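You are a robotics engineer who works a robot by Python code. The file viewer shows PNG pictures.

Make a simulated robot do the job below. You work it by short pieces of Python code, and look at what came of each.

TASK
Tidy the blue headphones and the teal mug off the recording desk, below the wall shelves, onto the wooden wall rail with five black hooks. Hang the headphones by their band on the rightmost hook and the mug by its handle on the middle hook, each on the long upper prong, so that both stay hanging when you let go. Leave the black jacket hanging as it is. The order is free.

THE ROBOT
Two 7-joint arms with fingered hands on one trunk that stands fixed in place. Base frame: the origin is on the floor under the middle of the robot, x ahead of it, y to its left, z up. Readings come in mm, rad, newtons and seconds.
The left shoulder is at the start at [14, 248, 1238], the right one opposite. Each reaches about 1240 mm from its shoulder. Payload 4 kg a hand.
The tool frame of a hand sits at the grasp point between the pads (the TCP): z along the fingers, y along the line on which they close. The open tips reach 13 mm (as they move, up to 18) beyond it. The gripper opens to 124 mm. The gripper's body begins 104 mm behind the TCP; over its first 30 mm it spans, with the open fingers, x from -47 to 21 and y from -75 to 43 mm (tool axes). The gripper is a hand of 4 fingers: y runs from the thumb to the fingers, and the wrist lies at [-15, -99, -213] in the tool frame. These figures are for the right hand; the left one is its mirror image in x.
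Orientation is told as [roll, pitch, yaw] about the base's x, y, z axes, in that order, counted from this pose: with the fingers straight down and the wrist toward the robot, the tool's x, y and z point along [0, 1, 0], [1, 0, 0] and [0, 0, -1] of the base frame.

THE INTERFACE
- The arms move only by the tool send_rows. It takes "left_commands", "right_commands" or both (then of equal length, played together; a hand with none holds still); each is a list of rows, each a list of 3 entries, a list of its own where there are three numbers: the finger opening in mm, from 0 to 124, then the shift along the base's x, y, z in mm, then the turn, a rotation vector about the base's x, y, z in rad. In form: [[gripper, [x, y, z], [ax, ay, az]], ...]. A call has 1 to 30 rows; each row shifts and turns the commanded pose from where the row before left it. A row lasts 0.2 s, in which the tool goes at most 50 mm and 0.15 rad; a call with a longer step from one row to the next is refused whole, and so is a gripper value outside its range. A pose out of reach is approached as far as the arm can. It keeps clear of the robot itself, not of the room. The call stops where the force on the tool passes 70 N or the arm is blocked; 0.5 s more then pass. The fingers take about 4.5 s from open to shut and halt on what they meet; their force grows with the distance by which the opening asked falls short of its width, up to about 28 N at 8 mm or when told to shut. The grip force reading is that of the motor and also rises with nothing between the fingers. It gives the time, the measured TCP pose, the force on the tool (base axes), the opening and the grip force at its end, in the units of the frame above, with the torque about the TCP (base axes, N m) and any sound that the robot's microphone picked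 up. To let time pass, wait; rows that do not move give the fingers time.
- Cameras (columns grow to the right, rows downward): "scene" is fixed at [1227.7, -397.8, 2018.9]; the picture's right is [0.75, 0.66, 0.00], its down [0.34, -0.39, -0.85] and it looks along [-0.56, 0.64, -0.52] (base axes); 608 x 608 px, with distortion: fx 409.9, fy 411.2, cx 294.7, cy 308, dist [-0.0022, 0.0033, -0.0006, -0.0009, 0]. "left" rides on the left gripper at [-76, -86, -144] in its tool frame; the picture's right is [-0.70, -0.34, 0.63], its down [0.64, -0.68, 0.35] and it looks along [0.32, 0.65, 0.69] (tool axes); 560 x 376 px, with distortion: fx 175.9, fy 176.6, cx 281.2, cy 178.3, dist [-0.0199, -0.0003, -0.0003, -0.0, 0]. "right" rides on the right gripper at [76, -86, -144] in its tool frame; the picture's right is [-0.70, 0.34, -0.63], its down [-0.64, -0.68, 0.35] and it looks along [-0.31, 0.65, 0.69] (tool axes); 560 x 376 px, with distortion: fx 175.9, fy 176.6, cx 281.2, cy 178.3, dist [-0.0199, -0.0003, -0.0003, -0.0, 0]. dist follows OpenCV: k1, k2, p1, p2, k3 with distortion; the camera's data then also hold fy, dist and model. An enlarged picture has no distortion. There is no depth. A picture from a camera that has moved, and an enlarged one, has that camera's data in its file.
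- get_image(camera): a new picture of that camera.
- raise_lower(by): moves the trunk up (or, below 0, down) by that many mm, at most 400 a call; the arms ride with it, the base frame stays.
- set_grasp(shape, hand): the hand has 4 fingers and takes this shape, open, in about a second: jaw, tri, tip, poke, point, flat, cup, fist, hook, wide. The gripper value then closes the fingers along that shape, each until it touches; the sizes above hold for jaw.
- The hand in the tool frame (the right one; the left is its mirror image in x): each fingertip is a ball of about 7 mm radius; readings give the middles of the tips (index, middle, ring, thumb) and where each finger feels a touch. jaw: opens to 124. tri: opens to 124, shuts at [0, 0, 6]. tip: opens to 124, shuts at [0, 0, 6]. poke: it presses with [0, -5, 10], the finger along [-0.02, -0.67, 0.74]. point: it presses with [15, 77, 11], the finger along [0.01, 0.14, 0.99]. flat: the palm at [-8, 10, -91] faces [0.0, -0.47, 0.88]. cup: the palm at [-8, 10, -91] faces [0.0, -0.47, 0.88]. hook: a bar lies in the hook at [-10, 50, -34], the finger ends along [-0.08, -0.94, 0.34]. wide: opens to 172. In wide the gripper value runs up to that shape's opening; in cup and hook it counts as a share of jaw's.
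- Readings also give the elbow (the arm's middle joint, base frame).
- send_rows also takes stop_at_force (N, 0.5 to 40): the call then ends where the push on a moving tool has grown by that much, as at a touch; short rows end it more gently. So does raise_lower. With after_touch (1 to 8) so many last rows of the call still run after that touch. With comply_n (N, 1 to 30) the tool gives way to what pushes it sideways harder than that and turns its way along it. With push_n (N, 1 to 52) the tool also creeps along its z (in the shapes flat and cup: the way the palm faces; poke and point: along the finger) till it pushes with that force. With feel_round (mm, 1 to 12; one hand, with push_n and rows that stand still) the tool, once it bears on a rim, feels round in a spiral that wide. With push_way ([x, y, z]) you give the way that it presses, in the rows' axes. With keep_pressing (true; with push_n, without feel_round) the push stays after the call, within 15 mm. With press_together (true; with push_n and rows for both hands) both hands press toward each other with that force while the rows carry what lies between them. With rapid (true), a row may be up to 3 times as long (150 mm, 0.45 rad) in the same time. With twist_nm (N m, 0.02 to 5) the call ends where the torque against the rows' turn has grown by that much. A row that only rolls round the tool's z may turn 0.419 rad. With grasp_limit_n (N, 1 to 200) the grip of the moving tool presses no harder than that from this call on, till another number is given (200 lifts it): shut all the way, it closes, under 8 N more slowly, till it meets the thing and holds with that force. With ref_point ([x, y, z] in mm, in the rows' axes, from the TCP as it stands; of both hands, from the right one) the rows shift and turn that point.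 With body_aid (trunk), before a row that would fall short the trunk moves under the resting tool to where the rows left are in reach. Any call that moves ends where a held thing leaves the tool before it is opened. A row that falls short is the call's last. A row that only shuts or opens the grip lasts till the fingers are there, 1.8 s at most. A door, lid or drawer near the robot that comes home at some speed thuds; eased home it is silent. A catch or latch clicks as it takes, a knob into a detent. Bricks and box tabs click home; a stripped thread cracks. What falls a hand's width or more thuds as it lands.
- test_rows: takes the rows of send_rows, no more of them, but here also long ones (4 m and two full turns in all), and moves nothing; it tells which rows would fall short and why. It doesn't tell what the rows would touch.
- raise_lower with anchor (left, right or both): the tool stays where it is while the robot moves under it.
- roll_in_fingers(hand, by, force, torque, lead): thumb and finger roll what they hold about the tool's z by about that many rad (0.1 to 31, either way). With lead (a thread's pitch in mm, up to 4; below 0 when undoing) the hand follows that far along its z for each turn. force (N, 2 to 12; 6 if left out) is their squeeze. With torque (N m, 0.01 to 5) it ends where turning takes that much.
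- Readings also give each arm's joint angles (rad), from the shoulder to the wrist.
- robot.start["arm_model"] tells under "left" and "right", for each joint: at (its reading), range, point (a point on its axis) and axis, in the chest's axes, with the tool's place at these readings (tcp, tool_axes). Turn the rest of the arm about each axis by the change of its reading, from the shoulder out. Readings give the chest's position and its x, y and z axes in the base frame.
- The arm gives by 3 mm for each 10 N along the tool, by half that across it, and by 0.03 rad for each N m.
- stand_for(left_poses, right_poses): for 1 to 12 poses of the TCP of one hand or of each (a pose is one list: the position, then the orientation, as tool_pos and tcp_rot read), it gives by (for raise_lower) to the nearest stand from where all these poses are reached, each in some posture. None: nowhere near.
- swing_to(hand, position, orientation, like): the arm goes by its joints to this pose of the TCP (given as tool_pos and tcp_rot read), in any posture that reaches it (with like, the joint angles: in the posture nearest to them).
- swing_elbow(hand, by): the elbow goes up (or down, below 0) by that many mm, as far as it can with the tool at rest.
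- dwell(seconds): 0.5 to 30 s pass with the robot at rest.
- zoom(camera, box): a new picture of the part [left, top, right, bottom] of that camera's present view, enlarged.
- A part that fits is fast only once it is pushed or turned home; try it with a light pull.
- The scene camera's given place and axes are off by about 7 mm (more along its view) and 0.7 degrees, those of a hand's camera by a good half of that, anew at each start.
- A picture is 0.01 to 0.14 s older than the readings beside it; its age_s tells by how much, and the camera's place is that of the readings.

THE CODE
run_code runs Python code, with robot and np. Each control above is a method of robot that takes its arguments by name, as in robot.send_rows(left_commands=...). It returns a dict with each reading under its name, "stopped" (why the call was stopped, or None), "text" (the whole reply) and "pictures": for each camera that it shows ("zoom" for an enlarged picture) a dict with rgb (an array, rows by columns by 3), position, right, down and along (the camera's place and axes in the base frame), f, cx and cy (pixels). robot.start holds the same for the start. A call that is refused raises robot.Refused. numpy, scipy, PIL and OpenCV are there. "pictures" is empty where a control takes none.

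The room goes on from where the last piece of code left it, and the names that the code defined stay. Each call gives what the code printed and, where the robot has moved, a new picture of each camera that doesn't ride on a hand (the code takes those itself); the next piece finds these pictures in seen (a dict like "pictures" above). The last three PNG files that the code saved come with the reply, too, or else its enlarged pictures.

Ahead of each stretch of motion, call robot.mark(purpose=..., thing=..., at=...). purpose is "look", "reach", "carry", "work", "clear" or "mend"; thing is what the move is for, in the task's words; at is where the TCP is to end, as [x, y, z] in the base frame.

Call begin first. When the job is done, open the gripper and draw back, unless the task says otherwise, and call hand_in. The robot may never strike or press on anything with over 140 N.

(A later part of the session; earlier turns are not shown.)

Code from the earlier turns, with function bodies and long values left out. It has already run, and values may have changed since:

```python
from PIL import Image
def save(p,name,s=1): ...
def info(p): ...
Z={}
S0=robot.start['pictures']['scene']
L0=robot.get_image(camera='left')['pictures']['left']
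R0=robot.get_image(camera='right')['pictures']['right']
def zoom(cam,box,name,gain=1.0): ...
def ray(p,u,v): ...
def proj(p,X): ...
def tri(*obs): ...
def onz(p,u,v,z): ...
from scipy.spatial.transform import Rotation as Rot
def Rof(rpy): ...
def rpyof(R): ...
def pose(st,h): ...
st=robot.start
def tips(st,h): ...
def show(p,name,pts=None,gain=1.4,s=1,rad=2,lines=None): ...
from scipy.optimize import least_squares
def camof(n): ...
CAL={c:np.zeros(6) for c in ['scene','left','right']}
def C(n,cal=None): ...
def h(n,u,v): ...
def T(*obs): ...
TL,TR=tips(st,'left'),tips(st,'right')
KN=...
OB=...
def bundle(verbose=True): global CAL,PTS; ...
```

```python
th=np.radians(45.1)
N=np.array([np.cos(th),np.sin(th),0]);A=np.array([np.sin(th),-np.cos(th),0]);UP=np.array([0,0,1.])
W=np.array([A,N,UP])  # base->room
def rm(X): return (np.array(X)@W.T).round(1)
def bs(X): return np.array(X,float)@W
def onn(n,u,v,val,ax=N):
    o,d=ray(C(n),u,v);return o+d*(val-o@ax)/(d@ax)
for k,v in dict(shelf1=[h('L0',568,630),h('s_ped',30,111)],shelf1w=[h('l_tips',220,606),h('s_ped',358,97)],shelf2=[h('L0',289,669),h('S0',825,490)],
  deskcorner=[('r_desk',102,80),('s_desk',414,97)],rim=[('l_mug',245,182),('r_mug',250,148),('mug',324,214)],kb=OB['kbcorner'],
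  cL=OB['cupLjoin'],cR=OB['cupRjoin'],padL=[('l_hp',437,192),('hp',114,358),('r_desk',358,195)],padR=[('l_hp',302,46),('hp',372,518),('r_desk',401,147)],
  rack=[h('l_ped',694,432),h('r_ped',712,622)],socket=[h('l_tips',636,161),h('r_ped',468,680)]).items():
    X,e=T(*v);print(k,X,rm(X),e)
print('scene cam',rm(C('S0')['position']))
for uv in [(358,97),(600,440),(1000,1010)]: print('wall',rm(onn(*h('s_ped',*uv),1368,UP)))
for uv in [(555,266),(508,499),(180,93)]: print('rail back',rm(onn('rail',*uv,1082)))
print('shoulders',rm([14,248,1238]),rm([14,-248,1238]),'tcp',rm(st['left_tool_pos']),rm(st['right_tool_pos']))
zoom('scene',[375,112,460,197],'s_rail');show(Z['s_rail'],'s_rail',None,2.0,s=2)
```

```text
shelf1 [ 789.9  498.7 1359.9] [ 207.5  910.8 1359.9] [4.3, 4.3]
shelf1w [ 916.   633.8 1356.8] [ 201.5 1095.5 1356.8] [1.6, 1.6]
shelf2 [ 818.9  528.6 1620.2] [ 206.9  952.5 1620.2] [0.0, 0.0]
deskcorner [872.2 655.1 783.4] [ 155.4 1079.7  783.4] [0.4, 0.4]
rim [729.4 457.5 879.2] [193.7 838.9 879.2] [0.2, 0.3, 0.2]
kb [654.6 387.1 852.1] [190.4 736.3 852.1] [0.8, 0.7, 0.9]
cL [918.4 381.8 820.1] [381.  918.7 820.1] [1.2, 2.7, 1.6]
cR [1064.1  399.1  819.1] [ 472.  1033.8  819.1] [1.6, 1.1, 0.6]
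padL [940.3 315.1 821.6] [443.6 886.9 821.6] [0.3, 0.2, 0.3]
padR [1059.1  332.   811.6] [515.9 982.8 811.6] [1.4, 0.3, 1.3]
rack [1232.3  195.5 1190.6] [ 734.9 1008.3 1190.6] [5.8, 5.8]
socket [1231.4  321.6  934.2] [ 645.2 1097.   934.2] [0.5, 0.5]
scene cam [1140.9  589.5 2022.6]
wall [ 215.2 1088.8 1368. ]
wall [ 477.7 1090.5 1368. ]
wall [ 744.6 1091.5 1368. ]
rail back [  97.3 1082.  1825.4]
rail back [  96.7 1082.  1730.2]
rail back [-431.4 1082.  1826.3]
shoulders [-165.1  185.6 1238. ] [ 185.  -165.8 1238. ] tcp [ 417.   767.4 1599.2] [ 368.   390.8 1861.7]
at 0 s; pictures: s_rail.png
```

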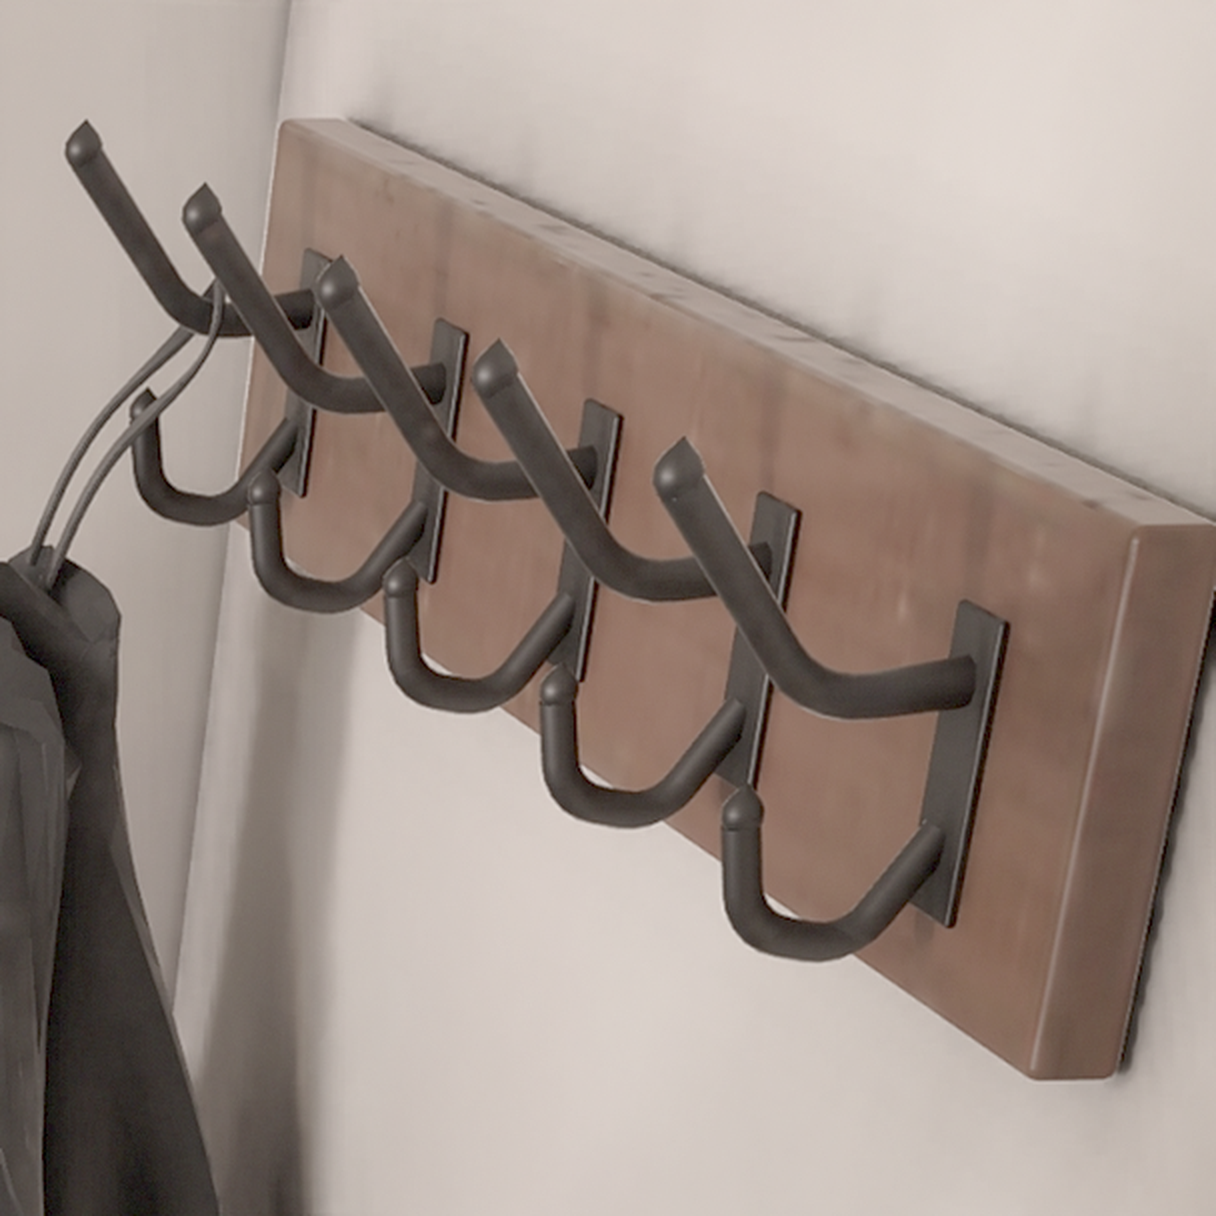

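```python
wn=1098
e=rm(onn('rail',551,266,wn));print(e,rm(onn('rail',505,499,wn)))
f=rm(onn(*h('s_rail',1135,525),e[0],A));print('front',f,rm(onn(*h('s_rail',1032,1078),e[0],A)))
roots=[(312,308),(442,382),(592,466),(768,565),(968,681)]
tipsp=[(84,147),(202,209),(338,286),(496,373),(680,472)]
for r_,t_ in zip(roots,tipsp):
    x=rm(onn(*h('s_rail',*r_),f[1]-3));print(x,rm(onn(*h('s_rail',*t_),x[0],A)))
print('profile');
for uv in [(968,681),(900,692),(850,696),(815,686),(785,660),(735,575),(680,472),(686,437),(935,840),(870,915),(830,940),(780,935),(745,900),(742,812),(744,786)]:
    print(rm(onn(*h('s_rail',*uv),x[0],A)))
print('jacket')
for uv in [(735,305),(710,360),(790,430),(672,615),(722,676),(770,600)]: print(rm(onn(*h('S0',*uv),-420,A)),rm(onn(*h('S0',*uv),1020,N)))
print('mug rim')
for n,uvs in [('mug',[(224,205),(425,222),(318,136),(332,292)]),('l_mug',[(147,150),(343,210),(215,72),(280,293)])]:
    for uv in uvs: print(rm(onn(n,*uv,879,UP))-[193.7,838.9,0])
print('handle',rm(T(('l_mug',422,118),('r_mug',372,260),('mug',198,372))[0]))
zoom('scene',[320,427,376,483],'s_mug');show(Z['s_mug'],'s_mug',None,1.8,s=2)
zoom('scene',[320,130,530,350],'s_j');show(Z['s_j'],'s_j',None,1.8,s=2)
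```

```text
[  59.7 1098.  1818.3] [  59.9 1098.  1720. ]
front [  59.7 1081.1 1818.8] [  59.7 1081.6 1719.6]
[-433.9 1078.1 1781.9] [-433.9 1014.8 1820.4]
[-324.6 1078.1 1781.6] [-324.6 1015.  1820.6]
[-214.4 1078.1 1781.6] [-214.4 1015.2 1819.8]
[-102.4 1078.1 1781.6] [-102.4 1015.  1819.7]
[   6.8 1078.1 1780.9] [   6.8 1015.4 1819.6]
profile
[   6.8 1078.1 1780.9]
[   6.8 1065.1 1779.1]
[   6.8 1055.4 1778.6]
[   6.8 1048.2 1780.5]
[   6.8 1041.5 1785.4]
[   6.8 1029.1 1801. ]
[   6.8 1015.4 1819.6]
[   6.8 1015.5 1825.8]
[   6.8 1077.2 1751.3]
[   6.8 1066.8 1737.3]
[   6.8 1059.7 1732.6]
[   6.8 1049.5 1733.8]
[   6.8 1041.3 1740.6]
[   6.8 1037.9 1757.3]
[   6.8 1037.4 1762.2]
jacket
[-420.   971.1 1721. ] [-619.9 1020.  1682.4]
[-420.   931.9 1622.5] [-821.9 1020.  1519.6]
[-420.  1104.6 1481.4] [-163.5 1020.  1570.3]
[-420.   887.2 1059. ] [-1116.7  1020.    628.9]
[-420.  1016.   883.5] [-434.7 1020.   872.8]
[-420.  1108.7 1088. ] [-153.3 1020.  1247.7]
mug rim
[ -7.4 -39.1 879. ]
[  7.   39.3 879. ]
[-39.3   4.7 879. ]
[ 37.6  -3.8 879. ]
[ -6.   40.3 879. ]
[  6.6 -37.1 879. ]
[ 36.7  17.  879. ]
[-34.5 -17.8 879. ]
handle [240.3 782.4 847.9]
at 0 s; pictures: s_mug.png, s_j.png
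```

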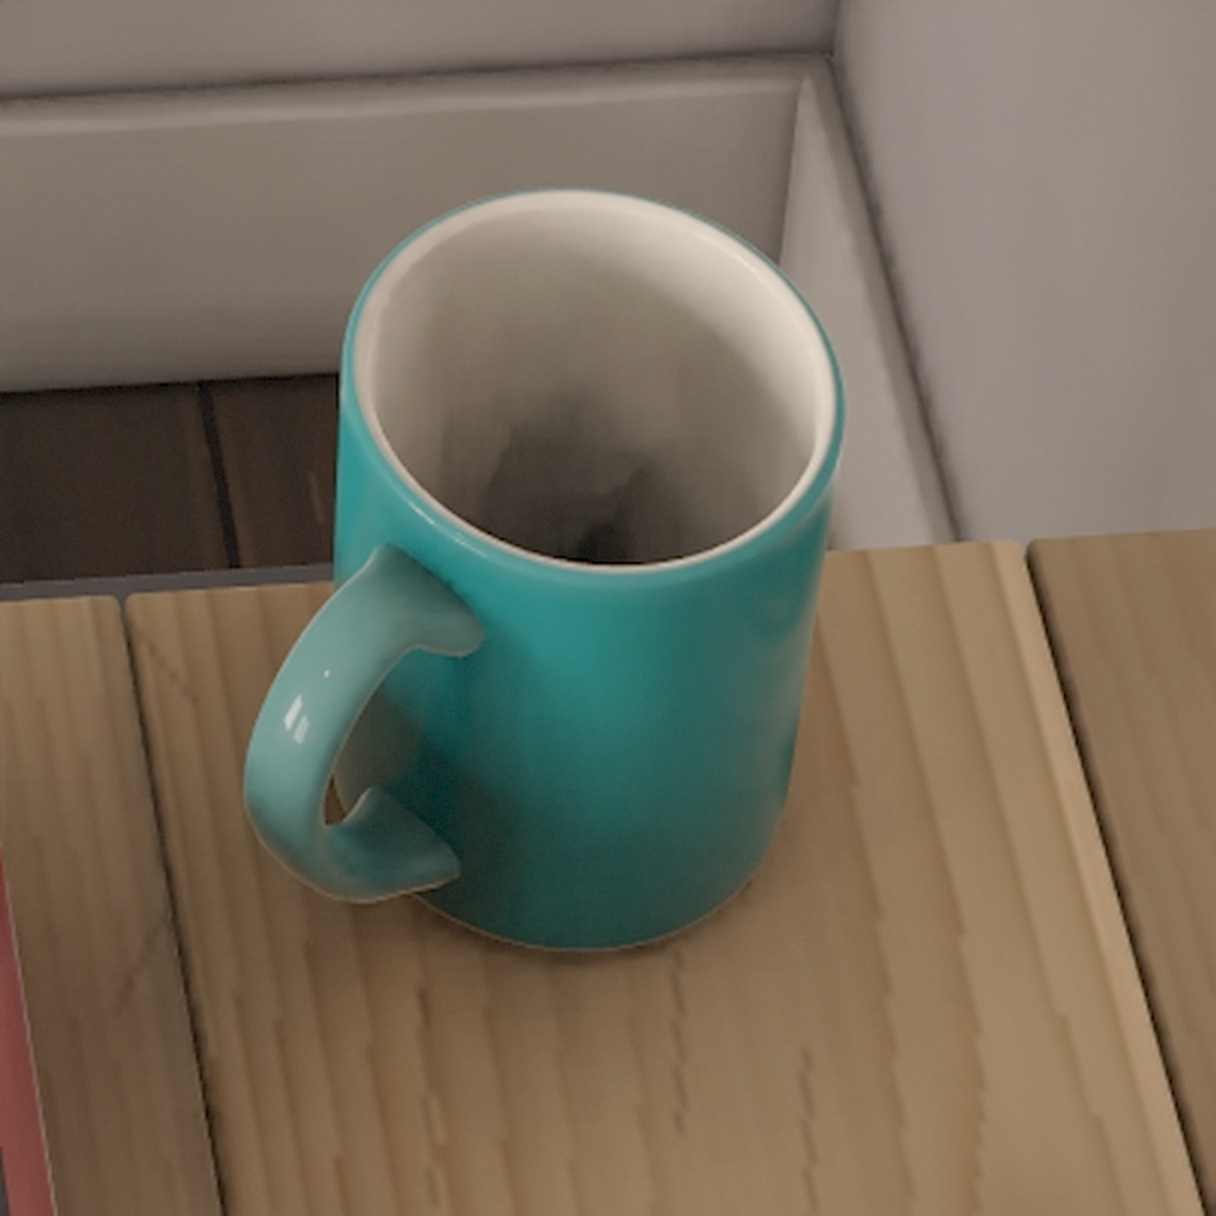

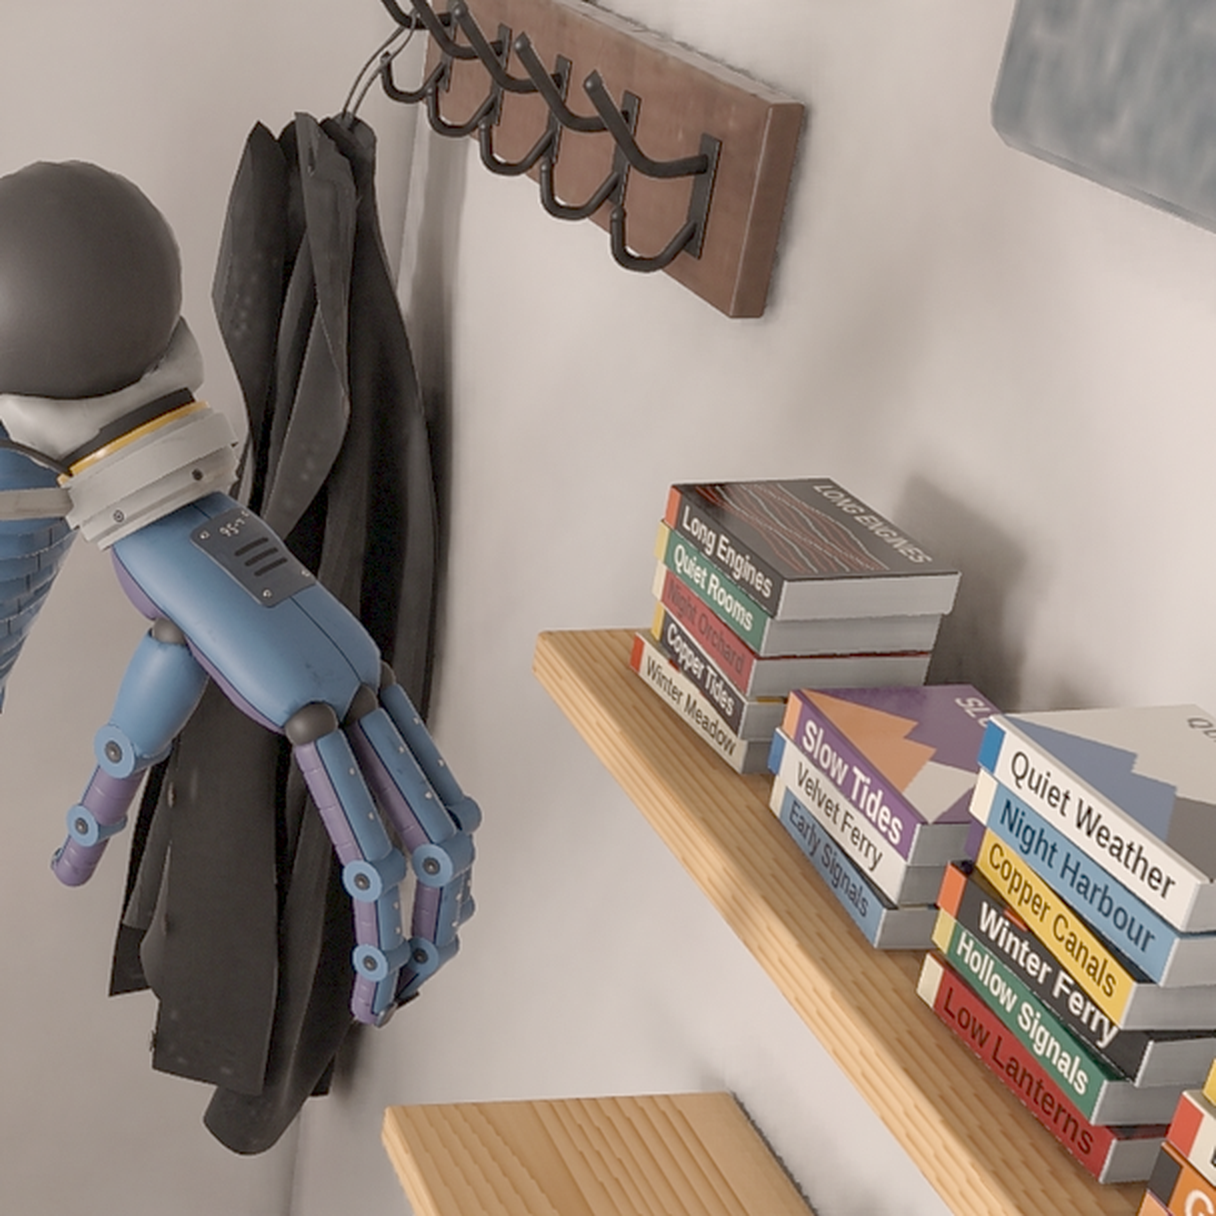

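```python
def zoomat(cam,X,w,name,base=None):
    p=base or robot.get_image(camera=cam)['pictures'][cam]
    c=proj(p,X)[0];H,Wd=p['rgb'].shape[:2];hh=w*H/Wd
    x0=int(np.clip(c[0]-w/2,0,Wd-w));y0=int(np.clip(c[1]-hh/2,0,H-hh))
    return zoom(cam,[x0,y0,x0+int(w),y0+int(round(hh))],name)
def sheet(names,out,cols=2):
    ims=[Image.open(n+'.png') for n in names];w=max(i.width for i in ims);hh=max(i.height for i in ims)
    S=Image.new('RGB',(w*cols,hh*((len(ims)+cols-1)//cols)))
    for k,i in enumerate(ims): S.paste(i,((k%cols)*w,(k//cols)*hh))
    S.save(out+'.png')
X=bs([352,950,820])
for c,w in [('scene',56),('left',44),('right',40)]:
    n=c[0]+'_cup';zoomat(c,X,w,n);show(C(n),n,[X],1.7,s=1 if c=='scene' else 2)
print(rm(T(h('L0',881,684),h('R0',133,489))[0]),T(h('L0',881,684),h('R0',133,489))[1])
for n in ['L0','R0']: print(rm(C(n)['position']))
```

```text
[-39.4 609.9  98.9] [1.4, 1.4]
[ 407.7  654.6 1740.5]
[ 261.6  386.9 2003. ]
at 0 s; pictures: s_cup.png, l_cup.png, r_cup.png
```

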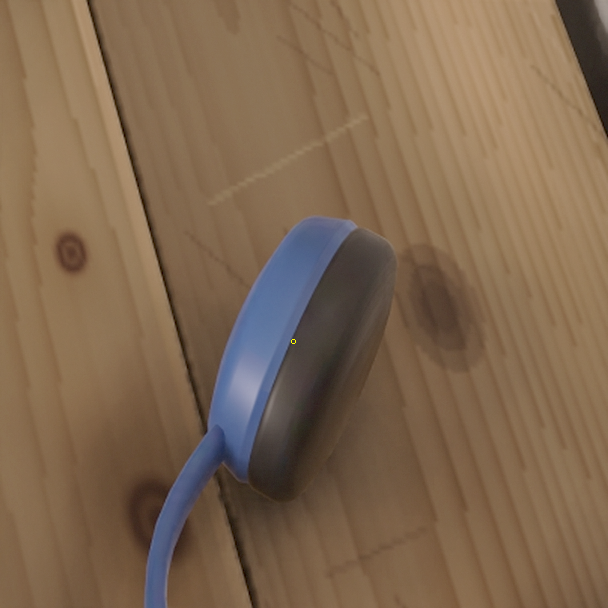

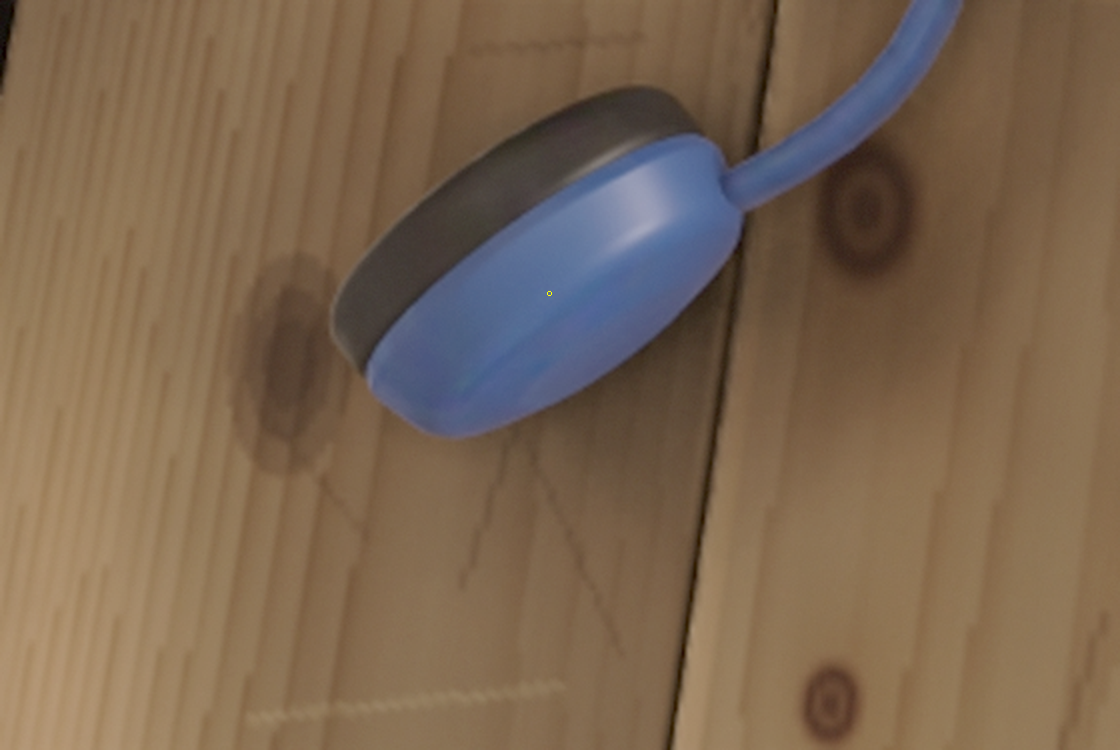

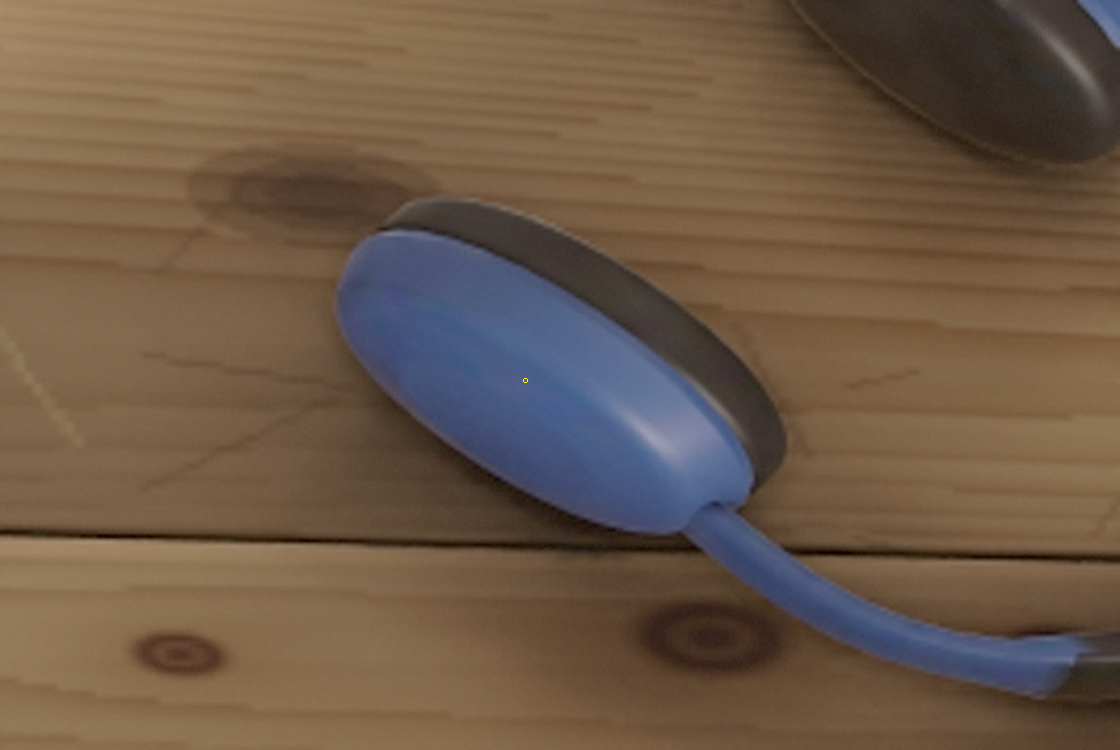

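```python
from scipy.spatial import ConvexHull
ang=np.linspace(0,2*np.pi,73)
def hulld(P2,q):
    eq=ConvexHull(P2).equations;return (np.array(q)@eq[:,:2].T+eq[:,2]).max(1)
def half(L): return (np.array(L,float)+.5)/2-.5
sil={'s_cup':np.array([(315,216),(350,220),(385,237),(396,265),(385,330),(352,410),(315,480),(288,501),(250,487),(208,420),(218,360),(245,295),(280,240)]),
'l_cup':half([(331,320),(370,245),(480,158),(580,102),(645,86),(685,105),(720,148),(740,235),(690,305),(600,378),(510,422),(450,438),(405,420),(370,388)]),
'r_cup':half([(336,300),(355,245),(410,203),(470,199),(580,240),(700,325),(770,395),(788,440),(770,478),(665,534),(570,512),(450,442),(365,365)])}
def cuprings(x):
    c=x[:3];yaw=x[3];ax=np.array([np.cos(yaw),np.sin(yaw),0]);lo=np.array([ax[1],-ax[0],0]);
    return [c+t*ax+s*(np.outer(np.cos(ang),lo)*x[4]+np.outer(np.sin(ang),UP)*x[5]) for t,s in [(-x[6],x[7]),(-x[6]+4,x[7]+.1),(0,1),(x[6]-4,x[8]+.1),(x[6],x[8])]]
def res(x):
    P_=bs(np.vstack(cuprings(x)))
    return np.r_[np.concatenate([hulld(proj(C(n),P_),q) for n,q in sil.items()]),(x[2]-x[5]-785)]
sol=least_squares(res,[352,950,820,.9,43,35,17,.75,.85]);print(sol.x,np.degrees(sol.x[3]),sol.fun.std());cupx=sol.x
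# band centre line
band_l=[(365,283),(400,263),(428,226),(437,192),(434,145),(415,102),(380,68),(340,51),(302,47),(262,54),(232,71),(212,93)]
band_s=np.array([(150,224),(125,265),(112,310),(114,358),(130,415),(165,470),(220,515),(280,532),(330,530),(372,518),(415,490),(442,450),(456,399)],float)
def dpoly(P2,q):
    a,b=P2[:-1],P2[1:];t=np.clip(((q-a)*(b-a)).sum(1)/((b-a)**2).sum(1),0,1);return np.linalg.norm(a+t[:,None]*(b-a)-q,axis=1).min()
BAND=[]
for uv in band_l:
    zs=np.arange(790,835,.5);ds=[dpoly(band_s,proj(C('hp'),onn('l_hp',*uv,z,UP))[0]) for z in zs];z=zs[np.argmin(ds)]
    BAND.append(rm(onn('l_hp',*uv,z,UP)));print(BAND[-1])
BAND=np.array(BAND)
print('cup R',rm(T(('l_hp',176,141),('hp',464,315),('r_desk',343,106))[0]))
# mug
msil={'s_mug':half([(570,187),(450,213),(370,280),(340,370),(335,540),(470,925),(580,951),(700,922),(770,850),(797,750),(822,580),(845,410),(810,295),(700,215)]),
'l_mug':np.array([(147,150),(160,100),(190,76),(275,56),(320,68),(384,180),(370,230),(320,280),(280,293),(220,272),(170,220)]),
'r_mug':np.array([(146,148),(170,108),(250,82),(320,100),(353,140),(356,200),(270,266),(215,256),(178,228),(155,185)])}
def mugrings(x): return [np.c_[x[0]+r*np.cos(ang),x[1]+r*np.sin(ang),z+0*ang] for r,z in [(x[2]-1.5,x[4]),(x[2],x[4]-2),(x[3],x[5]+3),(x[3]-3,x[5])]]
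def res(x):
    P_=bs(np.vstack(mugrings(x)))
    return np.concatenate([hulld(proj(C(n),P_),q) for n,q in msil.items()])
sol=least_squares(res,[194,839,40,38,880,785]);print(sol.x,sol.fun.std());mugx=sol.x
```

```text
[356.784 950.564 822.603   0.879  41.543  38.111  14.67    0.795   0.89 ] 50.372532039144 1.7575497508102058
[380.7 919.8 820.5]
[397.5 904.  813.5]
[423.  893.5 805.5]
[443.4 887.2 821. ]
[471.4 896.7 803.5]
[495.  910.7 803.5]
[511.7 933.4 805.5]
[517.6 958.3 808. ]
[515.4 981.8 810. ]
[ 505.6 1005.9  813. ]
[ 490.2 1022.7  816. ]
[ 473.  1033.8  815.5]
cup R [ 435.6 1050.5  821.4]
[195.153 838.639  39.874  37.727 882.578 788.177] 1.215161187014117
at 0 s; pictures: none, as the robot has not moved
```

```python
p0,Rr0=pose(st,'left')
def tool(X,p=p0,R=Rr0): return ((np.array(X)-p)@R).round(1)
for k,v in dict(iDIP=[('s_left',385,396),h('l_ped',376,488)],iPIP=[('s_left',375,307),h('l_ped',275,425),h('r_ped',665,264)],tIP=[('s_left',68,245),h('l_tips',561,538),h('r_ped',375,436)],tMCP=[('s_left',103,165),h('l_tips',381,405),h('r_ped',457,343)],tbase=[('s_left',165,33),h('L0',350,375)]).items():
    X,e=T(*v);print(k,tool(X),e)
print('iMCP',tool(onn('s_left',320,135,p0[1]-13,np.array([0,1.,0]))))
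def Rroom(y,z):
    z=np.array(z,float);z/=np.linalg.norm(z);y=np.array(y,float);y-=z*(y@z);y/=np.linalg.norm(y)
    return W.T@np.array([np.cross(y,z),y,z]).T
def d2(deg): return np.array([np.cos(np.radians(deg)),np.sin(np.radians(deg)),0])
from scipy.interpolate import CubicSpline,PchipInterpolator
from scipy.spatial.transform import RotationSpline
def mkrows(way,v=42,w=0.11,ease=True,nmin=1):
    """way: list of (room pos, R base, grip); first is the present pose"""
    Pp=np.array([bs(x[0]) for x in way]);Rs=Rot.from_matrix([x[1] for x in way]);G=np.array([x[2] for x in way],float)
    seg=np.maximum(np.linalg.norm(np.diff(Pp,axis=0),axis=1)/v,(Rs[1:]*Rs[:-1].inv()).magnitude()/w)+1e-3
    t=np.r_[0,np.cumsum(seg)]
    fp=PchipInterpolator(t,Pp@W.T);Rm=Rs[len(way)//2];fr=PchipInterpolator(t,(Rs*Rm.inv()).as_rotvec())
    tt=np.linspace(0,t[-1],600);Pd=fp(tt)@W;Rd=Rot.from_rotvec(fr(tt))*Rm
    s_=np.r_[0,np.cumsum(np.maximum(np.linalg.norm(np.diff(Pd,axis=0),axis=1)/v,(Rd[1:]*Rd[:-1].inv()).magnitude()/w)+1e-9)]
    n=max(nmin,1)
    while True:
        k=np.arange(n);sp=np.minimum(1,np.minimum((k+1)/3,(n-k)/3)) if ease else np.ones(n)
        if sp.sum()>=s_[-1]: break
        n+=1
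    ts=np.interp(np.r_[0,np.cumsum(sp)]/sp.sum()*s_[-1],s_,tt)
    Pk=fp(ts)@W;Rk=Rot.from_rotvec(fr(ts))*Rm;Gk=np.interp(ts,t,G)
    rows=[[float(Gk[i+1]),(Pk[i+1]-Pk[i]).tolist(),(Rk[i+1]*Rk[i].inv()).as_rotvec().tolist()] for i in range(n)]
    return rows,Pk,Rk
cur=st
def here(g):
    p,R=pose(cur,'left');return (p@W.T,R,g)
Rhp=Rroom(d2(51),[0,0,-1]);Php=np.array([360,948,824.])
Rhang=Rroom([-1,0,0],[0,1,0]);Phang=np.array([71,1055,1700.])
Rmug=Rroom(d2(70),d2(-20));Pmug=np.array([195,839,840.])
Rmh=Rroom([-.25,.19,-.95],[.43,.89,.06]);Pmh=np.array([-241,1000,1750.])
def pz(P_,R): return list(bs(P_))+list(rpyof(R))
print(robot.stand_for(left_poses=[pz(Php,Rhp),pz(Phang,Rhang),pz(Pmug,Rmug),pz(Pmh,Rmh)])['text'])
def longrows(way): return [[float(b[2]),(bs(b[0])-bs(a[0])).tolist(),Rot.from_matrix(b[1]@a[1].T).as_rotvec().tolist()] for a,b in zip(way[:-1],way[1:])]
def slerp(Ra,Rb,t): return Rot.from_rotvec(t*Rot.from_matrix(Rb@Ra.T).as_rotvec()).as_matrix()@Ra
way=[here(124),([400,785,1250],Rhp,100),([370,880,1030],Rhp,80),(Php+[0,0,90],Rhp,70),(Php,Rhp,70),(Php+[-10,-30,100],Rhp,30),([150,800,1150],slerp(Rhp,Rhang,.5),30),([71,850,1500],Rhang,30),([71,950,1715],Rhang,30),(Phang,Rhang,30)]
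print(robot.test_rows(left_commands=longrows(way))['text'])
```

```text
iDIP [-16.   70.9 -17. ] [0.2, 0.2]
iPIP [-18.1  65.  -48. ] [0.1, 0.6, 0.7]
tIP [-10.3 -58.7 -24.4] [0.1, 0.3, 0.2]
tMCP [-14.4 -43.2 -61.3] [0.2, 0.1, 0.1]
tbase [ -12.8  -22.9 -114.6] [0.9, 0.9]
iMCP [-13.1  36.4 -96.2]
by: 0.0
every row is in reach
left fingertips at the last pose, as now bent (base frame): [[749.0, 749.0, 1710.0], [749.0, 749.0, 1693.0], [744.0, 746.0, 1676.0], [844.0, 648.0, 1702.0]]
at 0 s; pictures: scene
```

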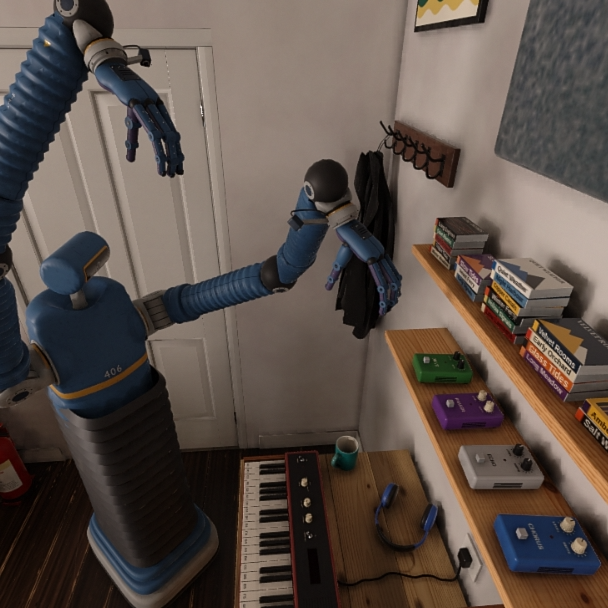

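```python
def rep(r):
    p,R=pose(r,'left')
    print('stopped',r['stopped'],'t',r['clock'],'tcp',rm(p),'y',W@R[:,1],'z',W@R[:,2])
    print(' F',rm(r['left_ft_force']),'Tq',W@np.array(r['left_torque']),'w',r['left_width'],'gf',r['left_gripper_force'],'elbow',rm(r['left_elbow']),'q',r['left_joint angles'])
    for k in r:
        if 'touch' in k or 'sound' in k or 'heard' in k: print(' ',k,r[k])
def go(way,v=42,w=0.11,ease=True,nmin=1,test=True,**kw):
    global cur
    rows,Pk,Rk=mkrows(way,v,w,ease,nmin);print(len(rows),'rows')
    for i in range(0,len(rows),30):
        if test:
            t=robot.test_rows(left_commands=rows[i:i+30])['text']
            if not t.startswith('every row'): print(t);return
        cur=robot.send_rows(left_commands=rows[i:i+30],**kw)
        if cur['stopped']: break
    rep(cur)
def pic(name):
    c=camof(name);Z[name]=robot.get_image(camera=c)['pictures'][c];return Z[name]
Php=np.array([363,945.6,827.])
robot.mark(purpose='reach',thing='blue headphones',at=bs(Php).tolist())
go([here(124),([402,785,1270],slerp(Rr0,Rhp,.6),100),([374,880,1020],Rhp,78),(Php+[0,0,78],Rhp,66)])
print(cur['text'])
pic('l_1');show(C('l_1'),'l_1',None,1.4,s=2,lines=[bs(x) for x in cuprings(cupx)[::2]]+[bs(BAND)])
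zoomat('scene',bs(Php+[0,0,50]),130,'s_1');show(C('s_1'),'s_1',tips(cur,'left'),1.5)
```

```text
20 rows
stopped None t 5.4 tcp [364.1 946.5 903.1] y [ 0.627  0.779 -0.002] z [-0.    -0.002 -1.   ]
 F [-0.2 -0.2 -0.1] Tq [-0.028  0.028 -0.01 ] w 66.0 gf 0.1 elbow [-155.4  690.1 1095.9] q [1.173, 0.792, -1.103, 1.333, 0.881, -1.117, 0.639]
clock: 5.4
left_tool_pos: [926.0, 413.4, 903.1]
left_tcp_rot: [-0.001, 0.002, 0.109]
left_ft_force: [-0.3, 0.0, -0.1]
left_torque: [0.0, 0.04, -0.01]
left_width: 66.0
left_gripper_force: 0.1
left_shape: jaw
left_fingertips: [[-8.1, 40.1, 5.2], [8.7, 40.0, 6.0], [24.9, 40.5, -0.3], [0.0, -40.8, 5.9]]
left_joint angles: [1.173, 0.792, -1.103, 1.333, 0.881, -1.117, 0.639]
left_elbow: [377.0, 598.5, 1095.9]
right_tool_pos: [536.2, 17.0, 1861.4]
right_tcp_rot: [-0.002, 0.001, 0.0]
right_ft_force: [-0.4, 0.0, 0.4]
right_torque: [-0.04, 0.04, 0.0]
right_width: 123.8
right_gripper_force: 0.0
right_shape: jaw
right_fingertips: [[8.3, 68.4, 5.0], [-8.8, 68.9, 5.2], [-25.5, 69.9, 0.4], [0.0, -68.5, 1.0]]
right_joint angles: [2.639, 0.061, -1.375, 0.672, 1.663, -2.016, 0.672]
right_elbow: [267.4, -243.8, 1693.6]
left joints allow a turn about the tool's z of: [2.094, -2.443]
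trunk travel left (down, up): [-394.0, 84.0]
chest position: [-21.7, 3.3, 1235.7]
chest axes: [[0.9997, 0.0, -0.0227], [0.0, 1.0, -0.0029], [0.0227, 0.0029, 0.9997]]
at 5 s; pictures: scene, l_1.png, s_1.png
```

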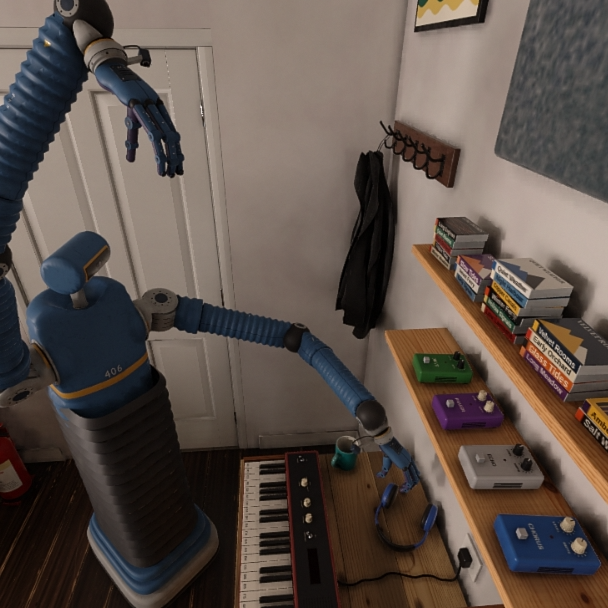

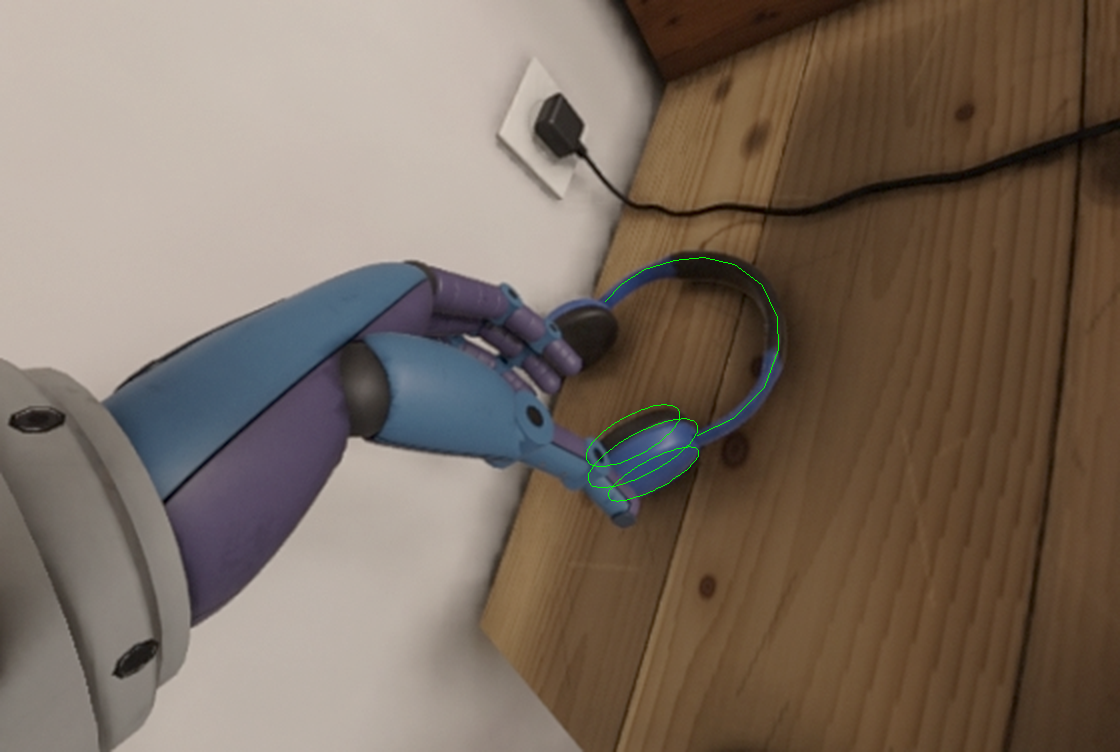

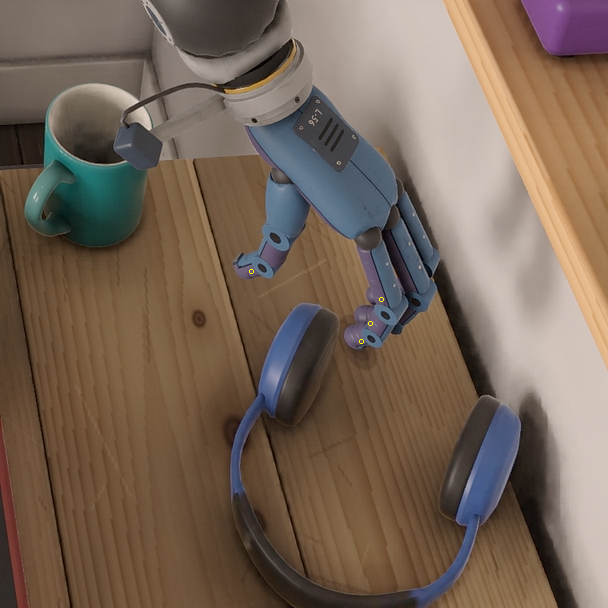

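```python
st1=cur
zoomat('scene',bs(Php+[0,0,90]),64,'s_1b');show(C('s_1b'),'s_1b',tips(cur,'left'),1.6,s=2)
zoom('left',[225,130,435,271],'l_1b');show(C('l_1b'),'l_1b',tips(cur,'left'),1.6,s=2)
```

```text
at 5 s; pictures: s_1b.png, l_1b.png
```

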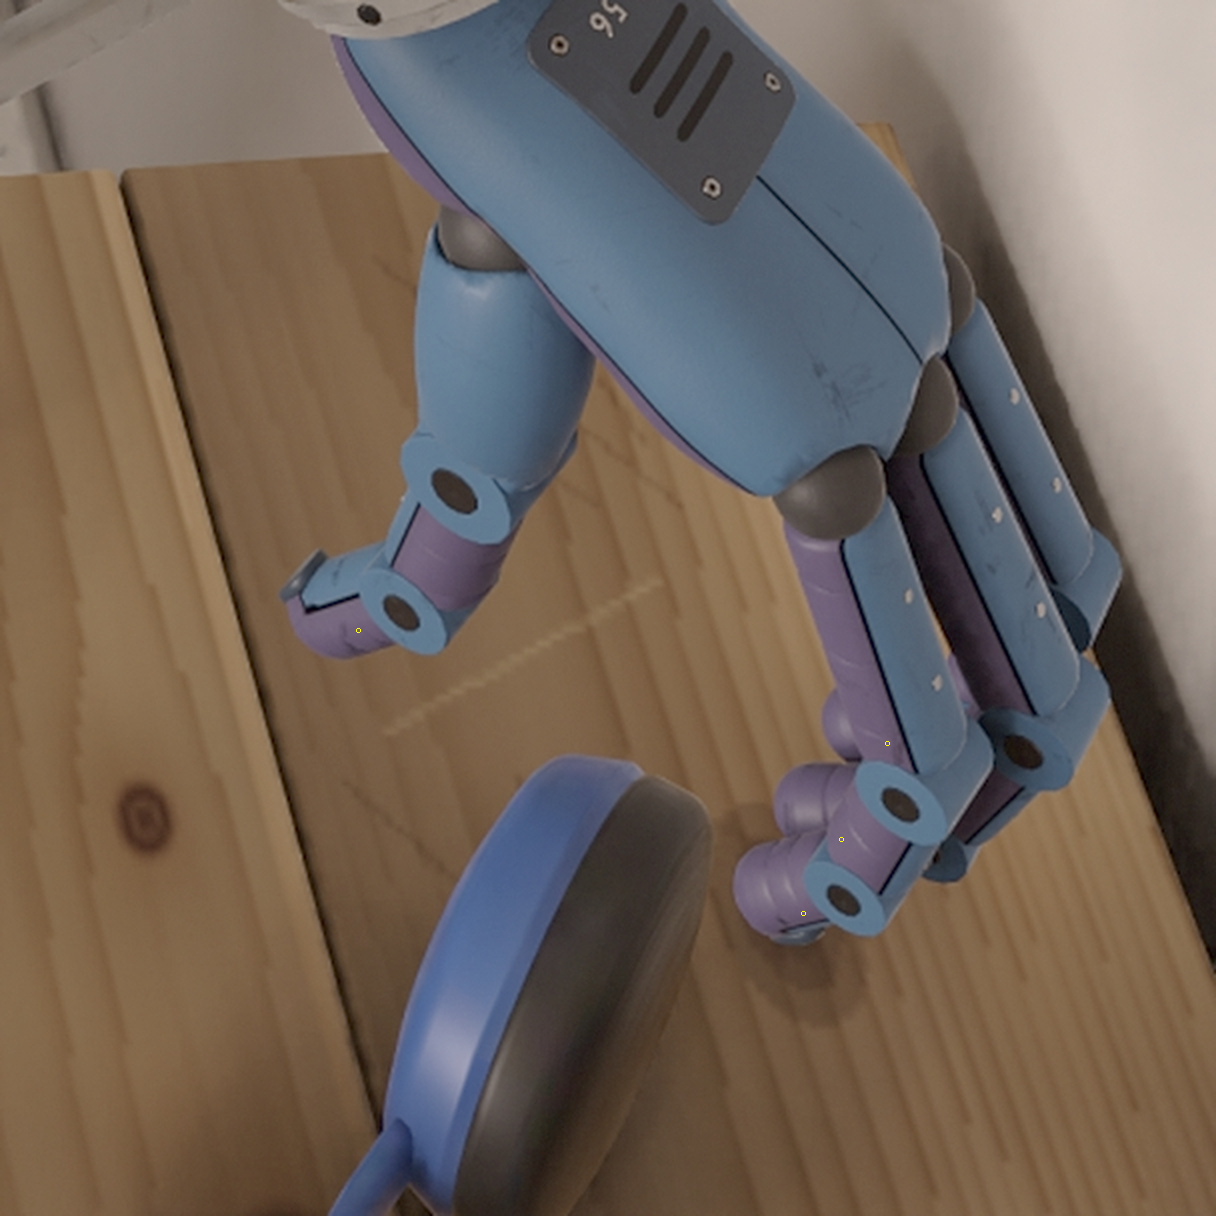

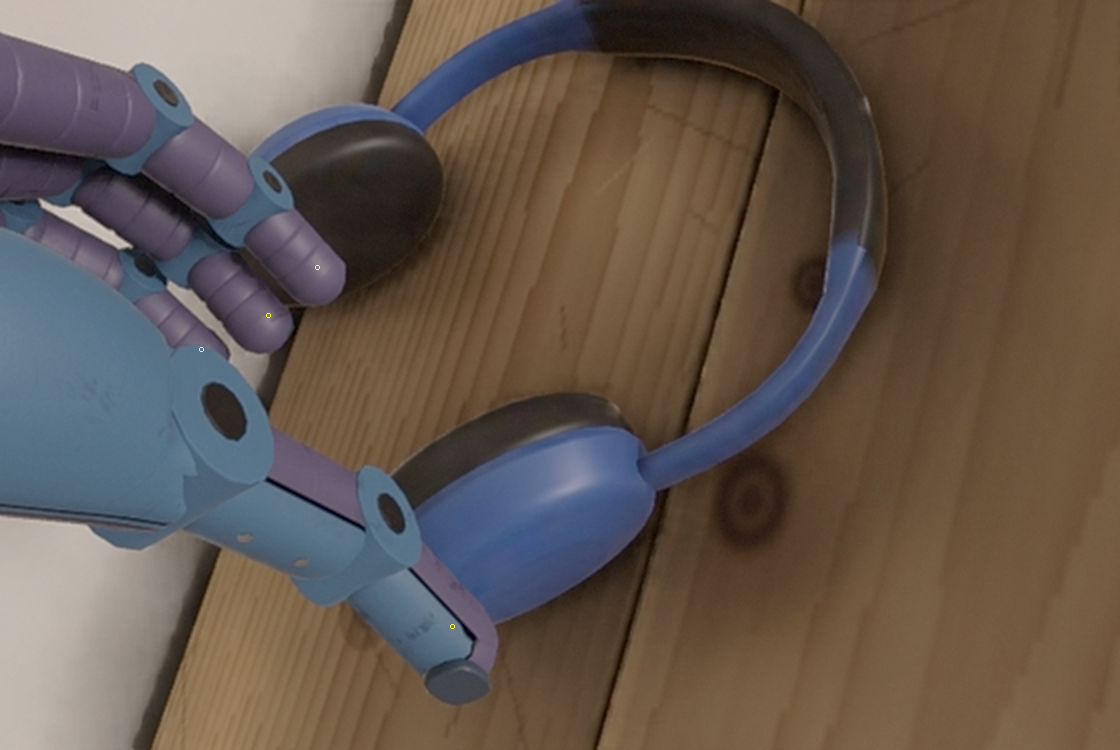

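```python
T1=tips(cur,'left');p1,R1=pose(cur,'left')
KN+=[(T1[3],h('s_1b',337,611)),(T1[0],h('s_1b',782,887)),(T1[1],h('s_1b',818,808)),(T1[2],h('s_1b',865,722)),(T1[0],h('l_1b',317,276)),(T1[1],h('l_1b',266,325)),(T1[3],h('l_1b',457,643))]
OB['knot']+=[h('l_1',708,587),h('s_1b',144,819)];OB['knot2']+=[h('l_1',964,112)];OB['knot3']+=[h('l_1b',753,500)]
OB['dc']=[('r_desk',102,80),h('s_1b',890,123),h('l_1',481,627)]
OB['sock']=[h('l_tips',636,161),h('r_ped',468,680),h('l_1',535,58)]
OB['tIP1']=[h('s_1b',401,611),h('l_1b',392,514)];OB['tM1']=[h('s_1b',454,490),h('l_1b',224,411)]
OB['iD1']=[h('s_1b',843,900),h('l_1b',273,181)];OB['iP1']=[h('s_1b',900,804),h('l_1b',167,92)]
bundle()
for k in ['tIP1','tM1','iD1','iP1']: print(k,tool(PTS[k],p1,R1))
print('thumb tip',tool(T(h('s_1b',337,611),h('l_1b',457,643))[0],p1,R1),'index',tool(T(h('s_1b',782,887),h('l_1b',317,276))[0],p1,R1))
print(rm(PTS['sock']))
sil['l_1b']=half([(395,470),(470,417),(570,392),(615,405),(645,450),(652,510),(590,573),(500,622)])
def res(x):
    P_=bs(np.vstack(cuprings(x)))
    return np.r_[np.concatenate([hulld(proj(C(n),P_),q) for n,q in sil.items()]),(x[2]-x[5]-PTS['knot'][2])]
sol=least_squares(res,cupx);print(sol.x,np.degrees(sol.x[3]),sol.fun.std());cupx=sol.x
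print(tool(bs(cupx[:3]),p1,R1))
```

```text
scene [  1.043 -11.209   5.315  -0.004   0.007   0.004]
left [ 1.033  4.1    3.847 -0.012  0.002  0.   ]
right [ 4.873 -2.42   7.635 -0.001 -0.002  0.001]
rms 0.5662672866795542 2.5125909255571584
knot [846.1 433.  778.9] [0.5, 0.7, 0.4, 0.4, 0.2, 0.6, 0.6]
knot2 [1031.4  135.9  778.1] [1.0, 0.3, 0.9, 0.7]
knot3 [912.7 373.3 780.9] [0.5, 0.4, 0.5, 0.4]
kbcorner [656.2 390.2 845.1] [1.0, 0.7, 1.2]
cupLjoin [921.5 384.9 813.2] [1.1, 2.7, 1.6]
cupRjoin [1068.2  402.3  812.2] [1.6, 1.1, 0.5]
ledG [ 994.6  428.3 1399.4] [0.1, 0.5, 0.4]
ledP [1093.2  330.7 1398.8] [0.2, 0.2]
ledE [1192.6  231.9 1398.9] [0.1, 0.2, 0.1]
ledB [1291.6  133.  1398.7] [0.0, 0.2, 0.3]
btnP [1059.4  298.6 1407.5] [0.3, 1.0, 0.8]
dc [874.  659.6 777.8] [0.7, 1.0, 1.4]
sock [1230.4  321.7  937.1] [1.2, 0.3, 1.0]
tIP1 [900.  399.8 919.7] [0.3, 0.3]
tM1 [906.7 396.1 960.1] [0.3, 0.3]
iD1 [979.  402.3 915.9] [0.3, 0.3]
iP1 [984.6 400.8 947.1] [0.2, 0.2]
tIP1 [-10.7 -27.3 -16.6]
tM1 [-15.1 -21.2 -56.9]
iD1 [-16.8  51.4 -12.9]
iP1 [-19.   56.8 -44.1]
thumb tip [  1.  -41.3   7.9] index [-7.1 39.8  5.8]
[ 644.3 1096.   937.4]
[356.623 955.344 815.44    0.877  41.881  37.894  14.898   0.792   0.885] 50.2699083851829 1.7642034661052544
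[11.5  2.4 87.6]
at 5 s; pictures: none, as the robot has not moved
```

```python
def Reg(e,g,tau):
    t=np.radians(tau);e=np.array(e,float);g=np.array(g,float)
    return Rroom(np.cos(t)*e-np.sin(t)*g,np.sin(t)*e+np.cos(t)*g)
e_=d2(51);u_=d2(-39)
Rhp=Reg(e_,-UP,26)
contact=np.array([356.6,955.3,825.5])+7*u_
Php=contact-W@Rhp@np.array([0,7.7,-5.5]);print(Php)
robot.mark(purpose='reach',thing='blue headphones',at=bs(Php).tolist())
go([here(66),(Php+[0,0,50],Reg(e_,-UP,22),66),(Php,Rhp,64)],v=18,w=0.09)
pic('l_2');show(C('l_2'),'l_2',None,1.4,s=2)
zoomat('scene',bs(Php+[0,-20,30]),120,'s_2');show(C('s_2'),'s_2',tips(cur,'left'),1.5,s=2)
```

```text
[359.202 947.39  817.181]
10 rows
stopped None t 7.6 tcp [358.7 944.8 819.9] y [0.565 0.7   0.438] z [ 0.275  0.341 -0.899]
 F [-0.  -0.4  0.3] Tq [ 0.021 -0.007 -0.02 ] w 65.3 gf 0.0 elbow [-223.4  653.8 1017.7] q [0.887, 0.857, -1.028, 1.496, 0.222, -0.735, 1.086]
at 8 s; pictures: scene, l_2.png, s_2.png
```

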